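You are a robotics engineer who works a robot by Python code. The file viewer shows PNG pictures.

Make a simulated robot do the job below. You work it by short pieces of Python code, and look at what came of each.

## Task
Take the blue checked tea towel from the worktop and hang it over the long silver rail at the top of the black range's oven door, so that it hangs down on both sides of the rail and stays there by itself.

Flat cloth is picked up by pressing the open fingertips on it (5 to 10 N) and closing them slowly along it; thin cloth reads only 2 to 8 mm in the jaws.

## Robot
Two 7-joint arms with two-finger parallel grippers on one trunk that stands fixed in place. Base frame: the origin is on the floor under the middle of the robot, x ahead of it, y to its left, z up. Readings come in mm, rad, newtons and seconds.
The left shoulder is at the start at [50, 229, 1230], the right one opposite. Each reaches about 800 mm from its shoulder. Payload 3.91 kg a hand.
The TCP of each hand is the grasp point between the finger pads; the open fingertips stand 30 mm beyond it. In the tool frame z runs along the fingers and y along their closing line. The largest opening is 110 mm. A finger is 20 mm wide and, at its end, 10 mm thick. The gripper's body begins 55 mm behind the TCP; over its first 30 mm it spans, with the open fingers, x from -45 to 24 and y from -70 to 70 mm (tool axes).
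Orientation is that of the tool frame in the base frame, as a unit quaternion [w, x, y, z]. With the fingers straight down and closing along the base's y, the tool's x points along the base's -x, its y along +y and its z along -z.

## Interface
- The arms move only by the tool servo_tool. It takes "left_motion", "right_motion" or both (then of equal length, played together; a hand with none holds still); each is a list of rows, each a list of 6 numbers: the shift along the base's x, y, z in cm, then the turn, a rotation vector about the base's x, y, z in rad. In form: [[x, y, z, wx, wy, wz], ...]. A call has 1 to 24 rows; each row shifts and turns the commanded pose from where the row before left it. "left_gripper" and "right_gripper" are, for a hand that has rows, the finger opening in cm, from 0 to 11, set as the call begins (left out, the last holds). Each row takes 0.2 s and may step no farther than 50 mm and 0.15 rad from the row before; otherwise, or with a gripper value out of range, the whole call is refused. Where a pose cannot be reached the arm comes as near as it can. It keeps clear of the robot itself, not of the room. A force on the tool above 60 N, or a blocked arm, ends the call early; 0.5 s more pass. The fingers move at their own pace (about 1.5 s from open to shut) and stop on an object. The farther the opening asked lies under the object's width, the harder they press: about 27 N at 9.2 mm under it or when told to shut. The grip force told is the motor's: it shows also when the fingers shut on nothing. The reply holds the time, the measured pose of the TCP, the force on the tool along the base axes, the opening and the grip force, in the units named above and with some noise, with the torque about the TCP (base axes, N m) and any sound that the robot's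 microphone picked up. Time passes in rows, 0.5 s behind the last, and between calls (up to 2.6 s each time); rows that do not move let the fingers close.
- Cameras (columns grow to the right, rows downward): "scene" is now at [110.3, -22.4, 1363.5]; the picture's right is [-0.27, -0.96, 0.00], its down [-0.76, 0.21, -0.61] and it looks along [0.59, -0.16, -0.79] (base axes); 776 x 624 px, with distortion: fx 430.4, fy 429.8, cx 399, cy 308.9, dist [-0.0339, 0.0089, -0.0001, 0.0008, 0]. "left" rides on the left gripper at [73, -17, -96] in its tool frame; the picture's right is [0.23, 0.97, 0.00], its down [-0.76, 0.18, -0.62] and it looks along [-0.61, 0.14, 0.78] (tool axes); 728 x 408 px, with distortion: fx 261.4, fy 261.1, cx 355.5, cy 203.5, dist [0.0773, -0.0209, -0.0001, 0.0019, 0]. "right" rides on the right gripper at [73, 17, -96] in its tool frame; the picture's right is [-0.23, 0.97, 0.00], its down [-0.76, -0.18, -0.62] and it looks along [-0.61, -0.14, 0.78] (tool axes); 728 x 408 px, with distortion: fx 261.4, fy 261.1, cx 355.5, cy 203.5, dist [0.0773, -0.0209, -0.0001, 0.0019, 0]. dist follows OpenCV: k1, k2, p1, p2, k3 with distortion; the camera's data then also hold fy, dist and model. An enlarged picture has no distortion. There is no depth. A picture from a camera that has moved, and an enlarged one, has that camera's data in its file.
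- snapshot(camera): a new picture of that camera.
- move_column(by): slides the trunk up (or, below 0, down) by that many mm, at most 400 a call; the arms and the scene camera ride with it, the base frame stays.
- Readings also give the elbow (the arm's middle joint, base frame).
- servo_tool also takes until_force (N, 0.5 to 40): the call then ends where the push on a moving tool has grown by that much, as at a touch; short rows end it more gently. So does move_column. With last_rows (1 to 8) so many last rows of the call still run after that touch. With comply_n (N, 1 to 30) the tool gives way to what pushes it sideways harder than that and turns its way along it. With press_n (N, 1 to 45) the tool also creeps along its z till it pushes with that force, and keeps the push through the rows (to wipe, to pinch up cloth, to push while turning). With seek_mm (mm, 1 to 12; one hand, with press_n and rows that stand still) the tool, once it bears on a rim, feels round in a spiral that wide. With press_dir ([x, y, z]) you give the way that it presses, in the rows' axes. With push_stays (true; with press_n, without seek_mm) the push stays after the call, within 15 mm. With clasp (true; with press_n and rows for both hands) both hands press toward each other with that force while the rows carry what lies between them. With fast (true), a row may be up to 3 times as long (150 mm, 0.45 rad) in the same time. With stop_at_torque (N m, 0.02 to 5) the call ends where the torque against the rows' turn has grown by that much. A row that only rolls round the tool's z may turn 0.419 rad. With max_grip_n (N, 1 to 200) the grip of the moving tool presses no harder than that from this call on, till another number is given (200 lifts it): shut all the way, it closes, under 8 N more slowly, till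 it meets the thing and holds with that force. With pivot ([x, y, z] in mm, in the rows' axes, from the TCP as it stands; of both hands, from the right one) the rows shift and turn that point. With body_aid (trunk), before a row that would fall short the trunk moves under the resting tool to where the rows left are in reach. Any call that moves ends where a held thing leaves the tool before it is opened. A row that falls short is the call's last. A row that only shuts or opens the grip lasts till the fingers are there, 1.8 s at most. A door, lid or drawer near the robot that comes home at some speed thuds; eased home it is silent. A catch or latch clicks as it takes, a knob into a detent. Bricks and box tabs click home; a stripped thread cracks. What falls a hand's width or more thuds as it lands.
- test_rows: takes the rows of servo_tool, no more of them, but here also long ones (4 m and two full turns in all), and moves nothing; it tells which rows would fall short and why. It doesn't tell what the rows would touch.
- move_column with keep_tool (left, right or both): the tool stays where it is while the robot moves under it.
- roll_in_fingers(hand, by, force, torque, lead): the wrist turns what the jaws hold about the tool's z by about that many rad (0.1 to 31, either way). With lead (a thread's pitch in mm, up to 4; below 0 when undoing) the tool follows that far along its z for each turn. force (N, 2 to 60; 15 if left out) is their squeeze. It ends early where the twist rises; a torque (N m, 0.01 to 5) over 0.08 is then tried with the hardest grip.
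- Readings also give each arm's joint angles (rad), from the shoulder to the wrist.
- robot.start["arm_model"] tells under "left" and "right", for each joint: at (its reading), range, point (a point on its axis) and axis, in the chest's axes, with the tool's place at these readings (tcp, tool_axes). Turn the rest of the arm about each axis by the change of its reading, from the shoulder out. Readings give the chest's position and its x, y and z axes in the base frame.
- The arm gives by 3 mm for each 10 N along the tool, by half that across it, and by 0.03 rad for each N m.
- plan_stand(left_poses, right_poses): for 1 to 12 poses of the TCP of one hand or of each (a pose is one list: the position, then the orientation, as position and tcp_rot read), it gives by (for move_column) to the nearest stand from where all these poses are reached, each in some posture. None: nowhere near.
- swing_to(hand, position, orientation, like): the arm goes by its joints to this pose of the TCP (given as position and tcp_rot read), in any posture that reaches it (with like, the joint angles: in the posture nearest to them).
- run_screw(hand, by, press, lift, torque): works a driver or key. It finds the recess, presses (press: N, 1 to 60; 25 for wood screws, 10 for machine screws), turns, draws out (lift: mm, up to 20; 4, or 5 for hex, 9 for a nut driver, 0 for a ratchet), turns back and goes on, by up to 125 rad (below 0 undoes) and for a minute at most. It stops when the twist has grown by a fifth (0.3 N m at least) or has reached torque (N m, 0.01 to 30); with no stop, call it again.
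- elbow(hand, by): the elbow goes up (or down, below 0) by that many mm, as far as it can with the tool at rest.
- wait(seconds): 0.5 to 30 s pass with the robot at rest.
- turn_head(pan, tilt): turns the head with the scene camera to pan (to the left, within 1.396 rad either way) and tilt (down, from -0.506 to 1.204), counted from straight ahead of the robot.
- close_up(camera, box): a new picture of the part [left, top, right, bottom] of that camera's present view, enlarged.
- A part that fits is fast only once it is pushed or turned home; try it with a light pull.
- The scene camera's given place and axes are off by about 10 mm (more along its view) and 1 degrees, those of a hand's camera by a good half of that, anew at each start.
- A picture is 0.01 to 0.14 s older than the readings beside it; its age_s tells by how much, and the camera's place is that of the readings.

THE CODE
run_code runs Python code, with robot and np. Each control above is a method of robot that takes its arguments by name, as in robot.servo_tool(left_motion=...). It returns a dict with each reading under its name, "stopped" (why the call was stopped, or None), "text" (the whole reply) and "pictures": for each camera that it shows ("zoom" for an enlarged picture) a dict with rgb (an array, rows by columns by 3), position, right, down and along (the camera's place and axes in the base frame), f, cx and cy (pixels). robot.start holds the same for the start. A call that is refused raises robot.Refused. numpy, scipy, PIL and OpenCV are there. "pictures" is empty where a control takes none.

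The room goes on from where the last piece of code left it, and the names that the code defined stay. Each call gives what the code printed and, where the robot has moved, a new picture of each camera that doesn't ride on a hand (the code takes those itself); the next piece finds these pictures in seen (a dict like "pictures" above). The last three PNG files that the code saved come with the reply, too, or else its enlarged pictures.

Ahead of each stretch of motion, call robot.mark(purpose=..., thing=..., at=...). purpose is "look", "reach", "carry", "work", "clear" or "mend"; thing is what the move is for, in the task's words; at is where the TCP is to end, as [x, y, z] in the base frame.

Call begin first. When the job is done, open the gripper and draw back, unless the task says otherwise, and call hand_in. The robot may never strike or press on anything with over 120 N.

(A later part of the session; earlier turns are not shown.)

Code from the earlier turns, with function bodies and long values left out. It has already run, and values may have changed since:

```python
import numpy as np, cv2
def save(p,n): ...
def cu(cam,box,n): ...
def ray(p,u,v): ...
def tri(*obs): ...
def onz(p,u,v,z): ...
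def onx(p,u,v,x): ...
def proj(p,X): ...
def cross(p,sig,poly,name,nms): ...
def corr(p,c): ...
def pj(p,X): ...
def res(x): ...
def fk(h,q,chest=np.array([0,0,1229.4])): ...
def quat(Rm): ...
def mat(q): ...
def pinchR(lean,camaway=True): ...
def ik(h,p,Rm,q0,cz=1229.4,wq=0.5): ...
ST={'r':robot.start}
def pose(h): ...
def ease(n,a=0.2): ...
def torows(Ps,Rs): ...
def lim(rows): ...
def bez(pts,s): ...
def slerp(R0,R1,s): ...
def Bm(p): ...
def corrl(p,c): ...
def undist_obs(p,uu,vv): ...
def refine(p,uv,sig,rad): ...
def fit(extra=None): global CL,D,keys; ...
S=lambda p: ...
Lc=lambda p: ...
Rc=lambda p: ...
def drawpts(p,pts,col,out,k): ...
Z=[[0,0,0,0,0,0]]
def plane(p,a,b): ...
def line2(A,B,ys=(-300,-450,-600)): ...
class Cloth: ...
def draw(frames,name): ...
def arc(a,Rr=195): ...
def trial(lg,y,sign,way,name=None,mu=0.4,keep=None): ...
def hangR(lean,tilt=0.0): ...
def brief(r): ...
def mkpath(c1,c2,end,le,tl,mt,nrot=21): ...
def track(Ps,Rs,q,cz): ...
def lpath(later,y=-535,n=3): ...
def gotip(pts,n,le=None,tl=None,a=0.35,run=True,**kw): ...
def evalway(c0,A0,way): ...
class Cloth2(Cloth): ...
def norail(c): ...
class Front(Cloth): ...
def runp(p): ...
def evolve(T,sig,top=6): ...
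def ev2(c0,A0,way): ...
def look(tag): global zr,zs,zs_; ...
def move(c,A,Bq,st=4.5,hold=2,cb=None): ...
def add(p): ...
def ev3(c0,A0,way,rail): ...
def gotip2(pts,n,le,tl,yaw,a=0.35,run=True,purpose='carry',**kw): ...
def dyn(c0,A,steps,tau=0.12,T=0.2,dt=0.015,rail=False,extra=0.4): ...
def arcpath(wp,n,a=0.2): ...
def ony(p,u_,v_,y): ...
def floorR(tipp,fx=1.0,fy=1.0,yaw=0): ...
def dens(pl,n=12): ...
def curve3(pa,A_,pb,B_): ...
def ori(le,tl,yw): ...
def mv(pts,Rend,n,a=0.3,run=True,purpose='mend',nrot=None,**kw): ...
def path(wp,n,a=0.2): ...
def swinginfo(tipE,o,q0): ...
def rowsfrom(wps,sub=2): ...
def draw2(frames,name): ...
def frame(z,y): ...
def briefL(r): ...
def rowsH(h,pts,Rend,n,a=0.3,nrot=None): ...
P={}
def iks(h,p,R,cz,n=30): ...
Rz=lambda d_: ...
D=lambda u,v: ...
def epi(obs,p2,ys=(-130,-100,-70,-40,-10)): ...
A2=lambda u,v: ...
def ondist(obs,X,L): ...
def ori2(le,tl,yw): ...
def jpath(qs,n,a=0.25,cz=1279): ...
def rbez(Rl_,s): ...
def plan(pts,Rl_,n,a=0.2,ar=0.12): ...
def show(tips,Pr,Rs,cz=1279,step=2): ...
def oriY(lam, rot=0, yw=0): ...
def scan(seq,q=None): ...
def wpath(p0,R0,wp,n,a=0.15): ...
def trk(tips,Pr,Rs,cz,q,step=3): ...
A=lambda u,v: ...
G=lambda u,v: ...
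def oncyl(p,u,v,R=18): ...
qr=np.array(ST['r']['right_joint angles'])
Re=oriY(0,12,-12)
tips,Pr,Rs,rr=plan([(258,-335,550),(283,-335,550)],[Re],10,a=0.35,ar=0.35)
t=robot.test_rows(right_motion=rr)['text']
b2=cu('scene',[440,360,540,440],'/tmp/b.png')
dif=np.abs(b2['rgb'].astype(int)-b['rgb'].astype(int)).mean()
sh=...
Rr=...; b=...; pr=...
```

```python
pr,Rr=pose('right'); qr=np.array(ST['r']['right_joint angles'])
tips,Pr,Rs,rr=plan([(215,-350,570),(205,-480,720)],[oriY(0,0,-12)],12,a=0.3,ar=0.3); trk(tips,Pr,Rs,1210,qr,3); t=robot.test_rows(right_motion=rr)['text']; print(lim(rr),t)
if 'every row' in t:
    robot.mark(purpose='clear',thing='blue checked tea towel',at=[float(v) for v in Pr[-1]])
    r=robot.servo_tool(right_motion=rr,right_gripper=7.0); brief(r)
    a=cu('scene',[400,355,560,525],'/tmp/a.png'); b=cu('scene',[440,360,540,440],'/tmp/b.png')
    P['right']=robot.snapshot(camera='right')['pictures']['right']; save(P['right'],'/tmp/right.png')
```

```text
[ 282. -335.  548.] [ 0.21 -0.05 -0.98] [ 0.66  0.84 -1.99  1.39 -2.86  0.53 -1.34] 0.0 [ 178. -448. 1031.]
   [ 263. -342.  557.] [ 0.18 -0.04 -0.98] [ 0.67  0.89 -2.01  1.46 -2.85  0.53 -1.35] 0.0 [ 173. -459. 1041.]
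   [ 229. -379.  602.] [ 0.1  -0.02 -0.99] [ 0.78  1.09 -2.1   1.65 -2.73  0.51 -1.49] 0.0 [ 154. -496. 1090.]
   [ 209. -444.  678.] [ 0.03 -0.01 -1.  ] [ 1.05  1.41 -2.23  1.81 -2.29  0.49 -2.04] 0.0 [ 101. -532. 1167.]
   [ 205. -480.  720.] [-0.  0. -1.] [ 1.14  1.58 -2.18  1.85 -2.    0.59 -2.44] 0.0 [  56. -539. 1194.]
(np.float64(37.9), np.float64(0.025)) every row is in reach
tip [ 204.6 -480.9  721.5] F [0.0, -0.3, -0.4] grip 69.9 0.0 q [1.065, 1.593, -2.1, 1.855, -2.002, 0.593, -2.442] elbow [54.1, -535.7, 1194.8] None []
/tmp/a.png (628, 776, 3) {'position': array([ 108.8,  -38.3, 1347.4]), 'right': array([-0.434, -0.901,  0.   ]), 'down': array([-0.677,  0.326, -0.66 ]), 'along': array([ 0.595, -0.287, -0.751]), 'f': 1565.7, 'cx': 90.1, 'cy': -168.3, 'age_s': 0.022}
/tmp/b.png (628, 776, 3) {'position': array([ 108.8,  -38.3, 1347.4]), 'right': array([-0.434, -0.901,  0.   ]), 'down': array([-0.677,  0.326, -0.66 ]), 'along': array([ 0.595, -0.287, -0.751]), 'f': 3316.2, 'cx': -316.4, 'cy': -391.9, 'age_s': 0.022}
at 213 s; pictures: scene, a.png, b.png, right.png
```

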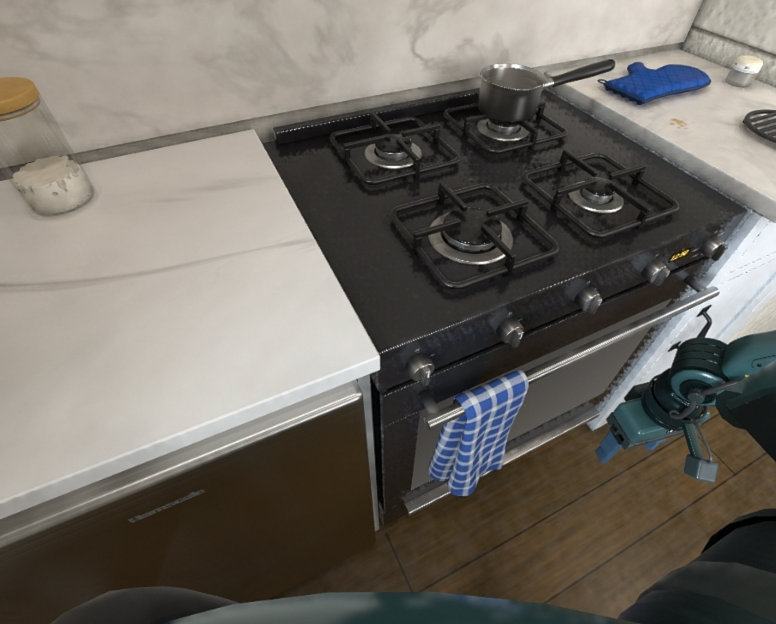

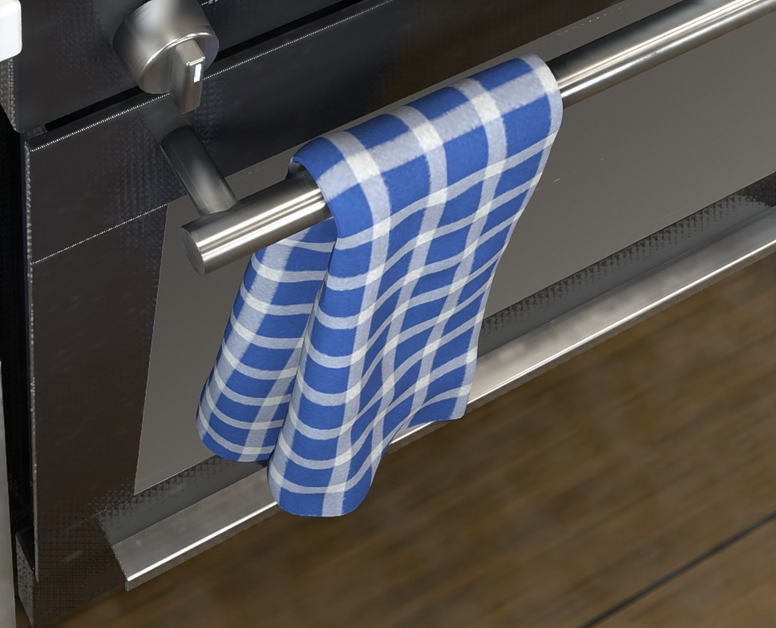

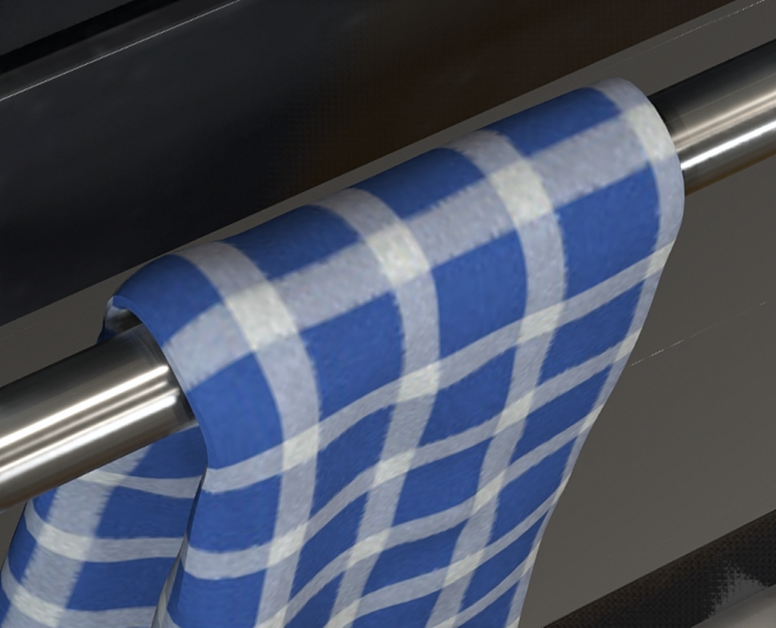

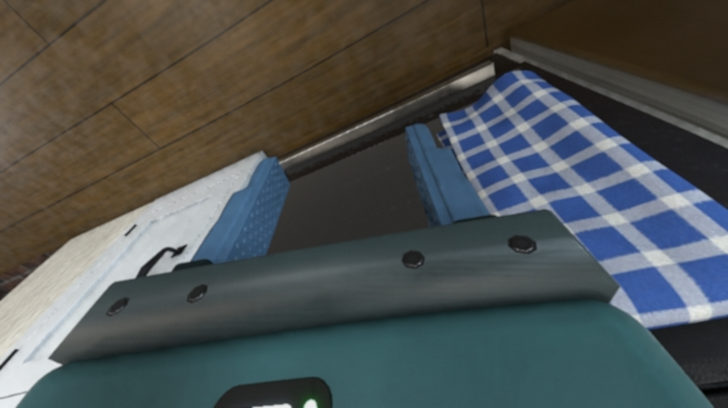

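```python
r=robot.wait(seconds=6); brief(r)
b2=cu('scene',[440,360,540,440],'/tmp/b.png')
gy=lambda p:cv2.cvtColor(p['rgb'],cv2.COLOR_RGB2GRAY)[150:330,330:600].astype(np.float32)
print('shift px (1 px = 0.2 mm)',cv2.phaseCorrelate(gy(b),gy(b2)))
k=cu('scene',[390,220,740,520],'/tmp/k.png')
gr=robot.snapshot(camera='right')['pictures']['right']; a=cu('scene',[400,355,560,525],'/tmp/a.png')
print('front spine corner',tri((S(a),463,418),(Rc(gr),440,114)))
```

```text
tip [ 204.7 -480.9  721.4] F [-0.6, 0.2, -0.2] grip 69.9 0.0 q [1.063, 1.592, -2.1, 1.855, -2.004, 0.593, -2.44] elbow [54.1, -535.7, 1194.8] None []
/tmp/b.png (628, 776, 3) {'position': array([ 108.7,  -38.3, 1347.4]), 'right': array([-0.434, -0.901,  0.   ]), 'down': array([-0.677,  0.326, -0.66 ]), 'along': array([ 0.595, -0.287, -0.751]), 'f': 3316.2, 'cx': -316.4, 'cy': -391.9, 'age_s': 0.038}
shift px (1 px = 0.2 mm) ((-0.006278371300993513, -0.0065127568923770696), 1.026390296284554)
/tmp/k.png (628, 776, 3) {'position': array([ 108.7,  -38.3, 1347.4]), 'right': array([-0.434, -0.901,  0.   ]), 'down': array([-0.677,  0.326, -0.66 ]), 'along': array([ 0.595, -0.287, -0.751]), 'f': 881.5, 'cx': 40.4, 'cy': 185.6, 'age_s': 0.038}
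/tmp/a.png (628, 776, 3) {'position': array([ 108.7,  -38.3, 1347.4]), 'right': array([-0.434, -0.901,  0.   ]), 'down': array([-0.677,  0.326, -0.66 ]), 'along': array([ 0.595, -0.287, -0.751]), 'f': 1565.7, 'cx': 90.1, 'cy': -168.3, 'age_s': 0.038}
front spine corner (array([ 323.1, -395.4,  466.5]), [0.3, 0.3])
at 219 s; pictures: scene, b.png, k.png, a.png
```

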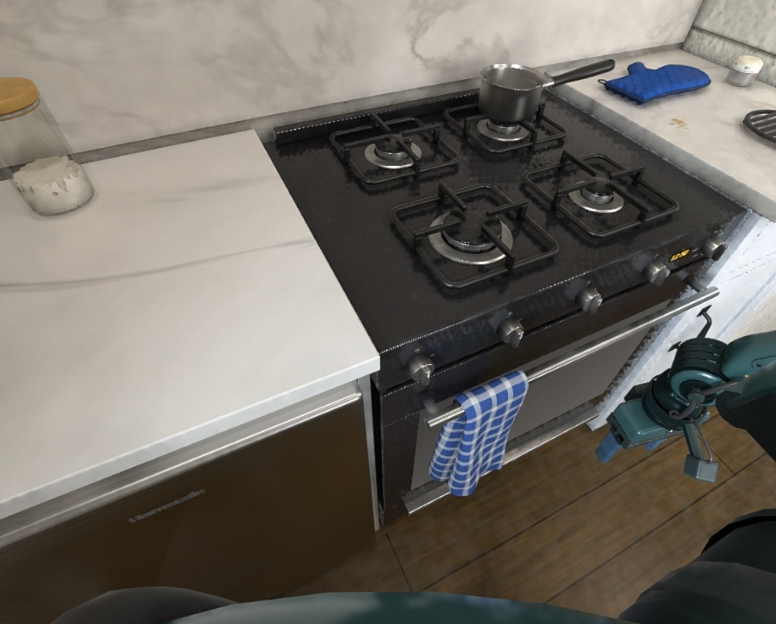

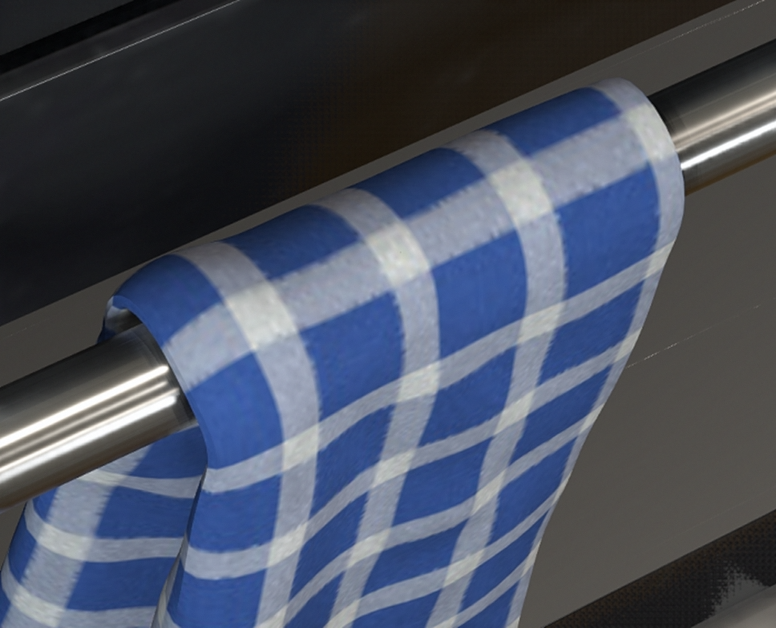

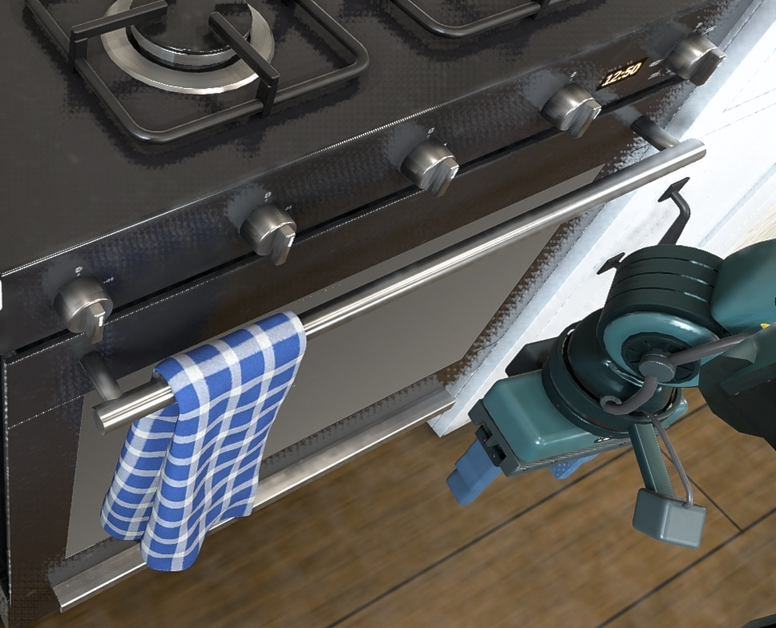

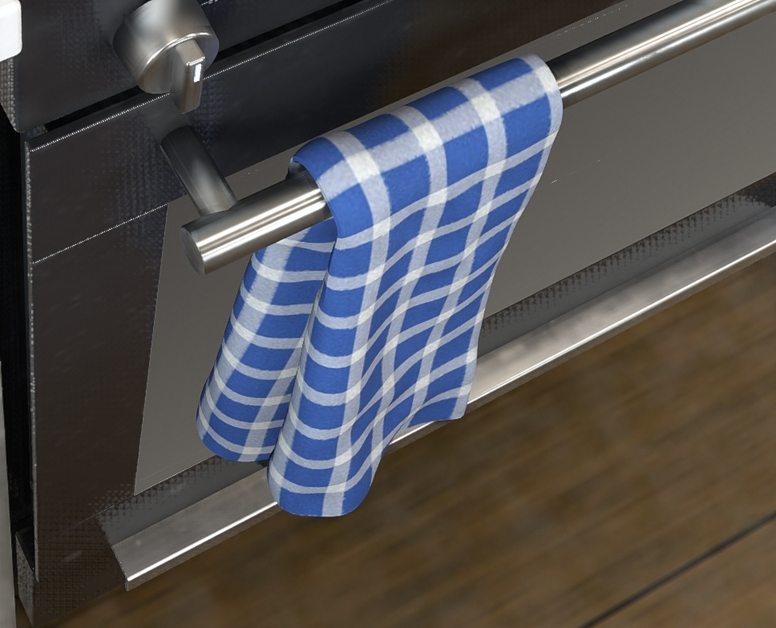

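Request:
hand_in()

```text
Handed in.
```

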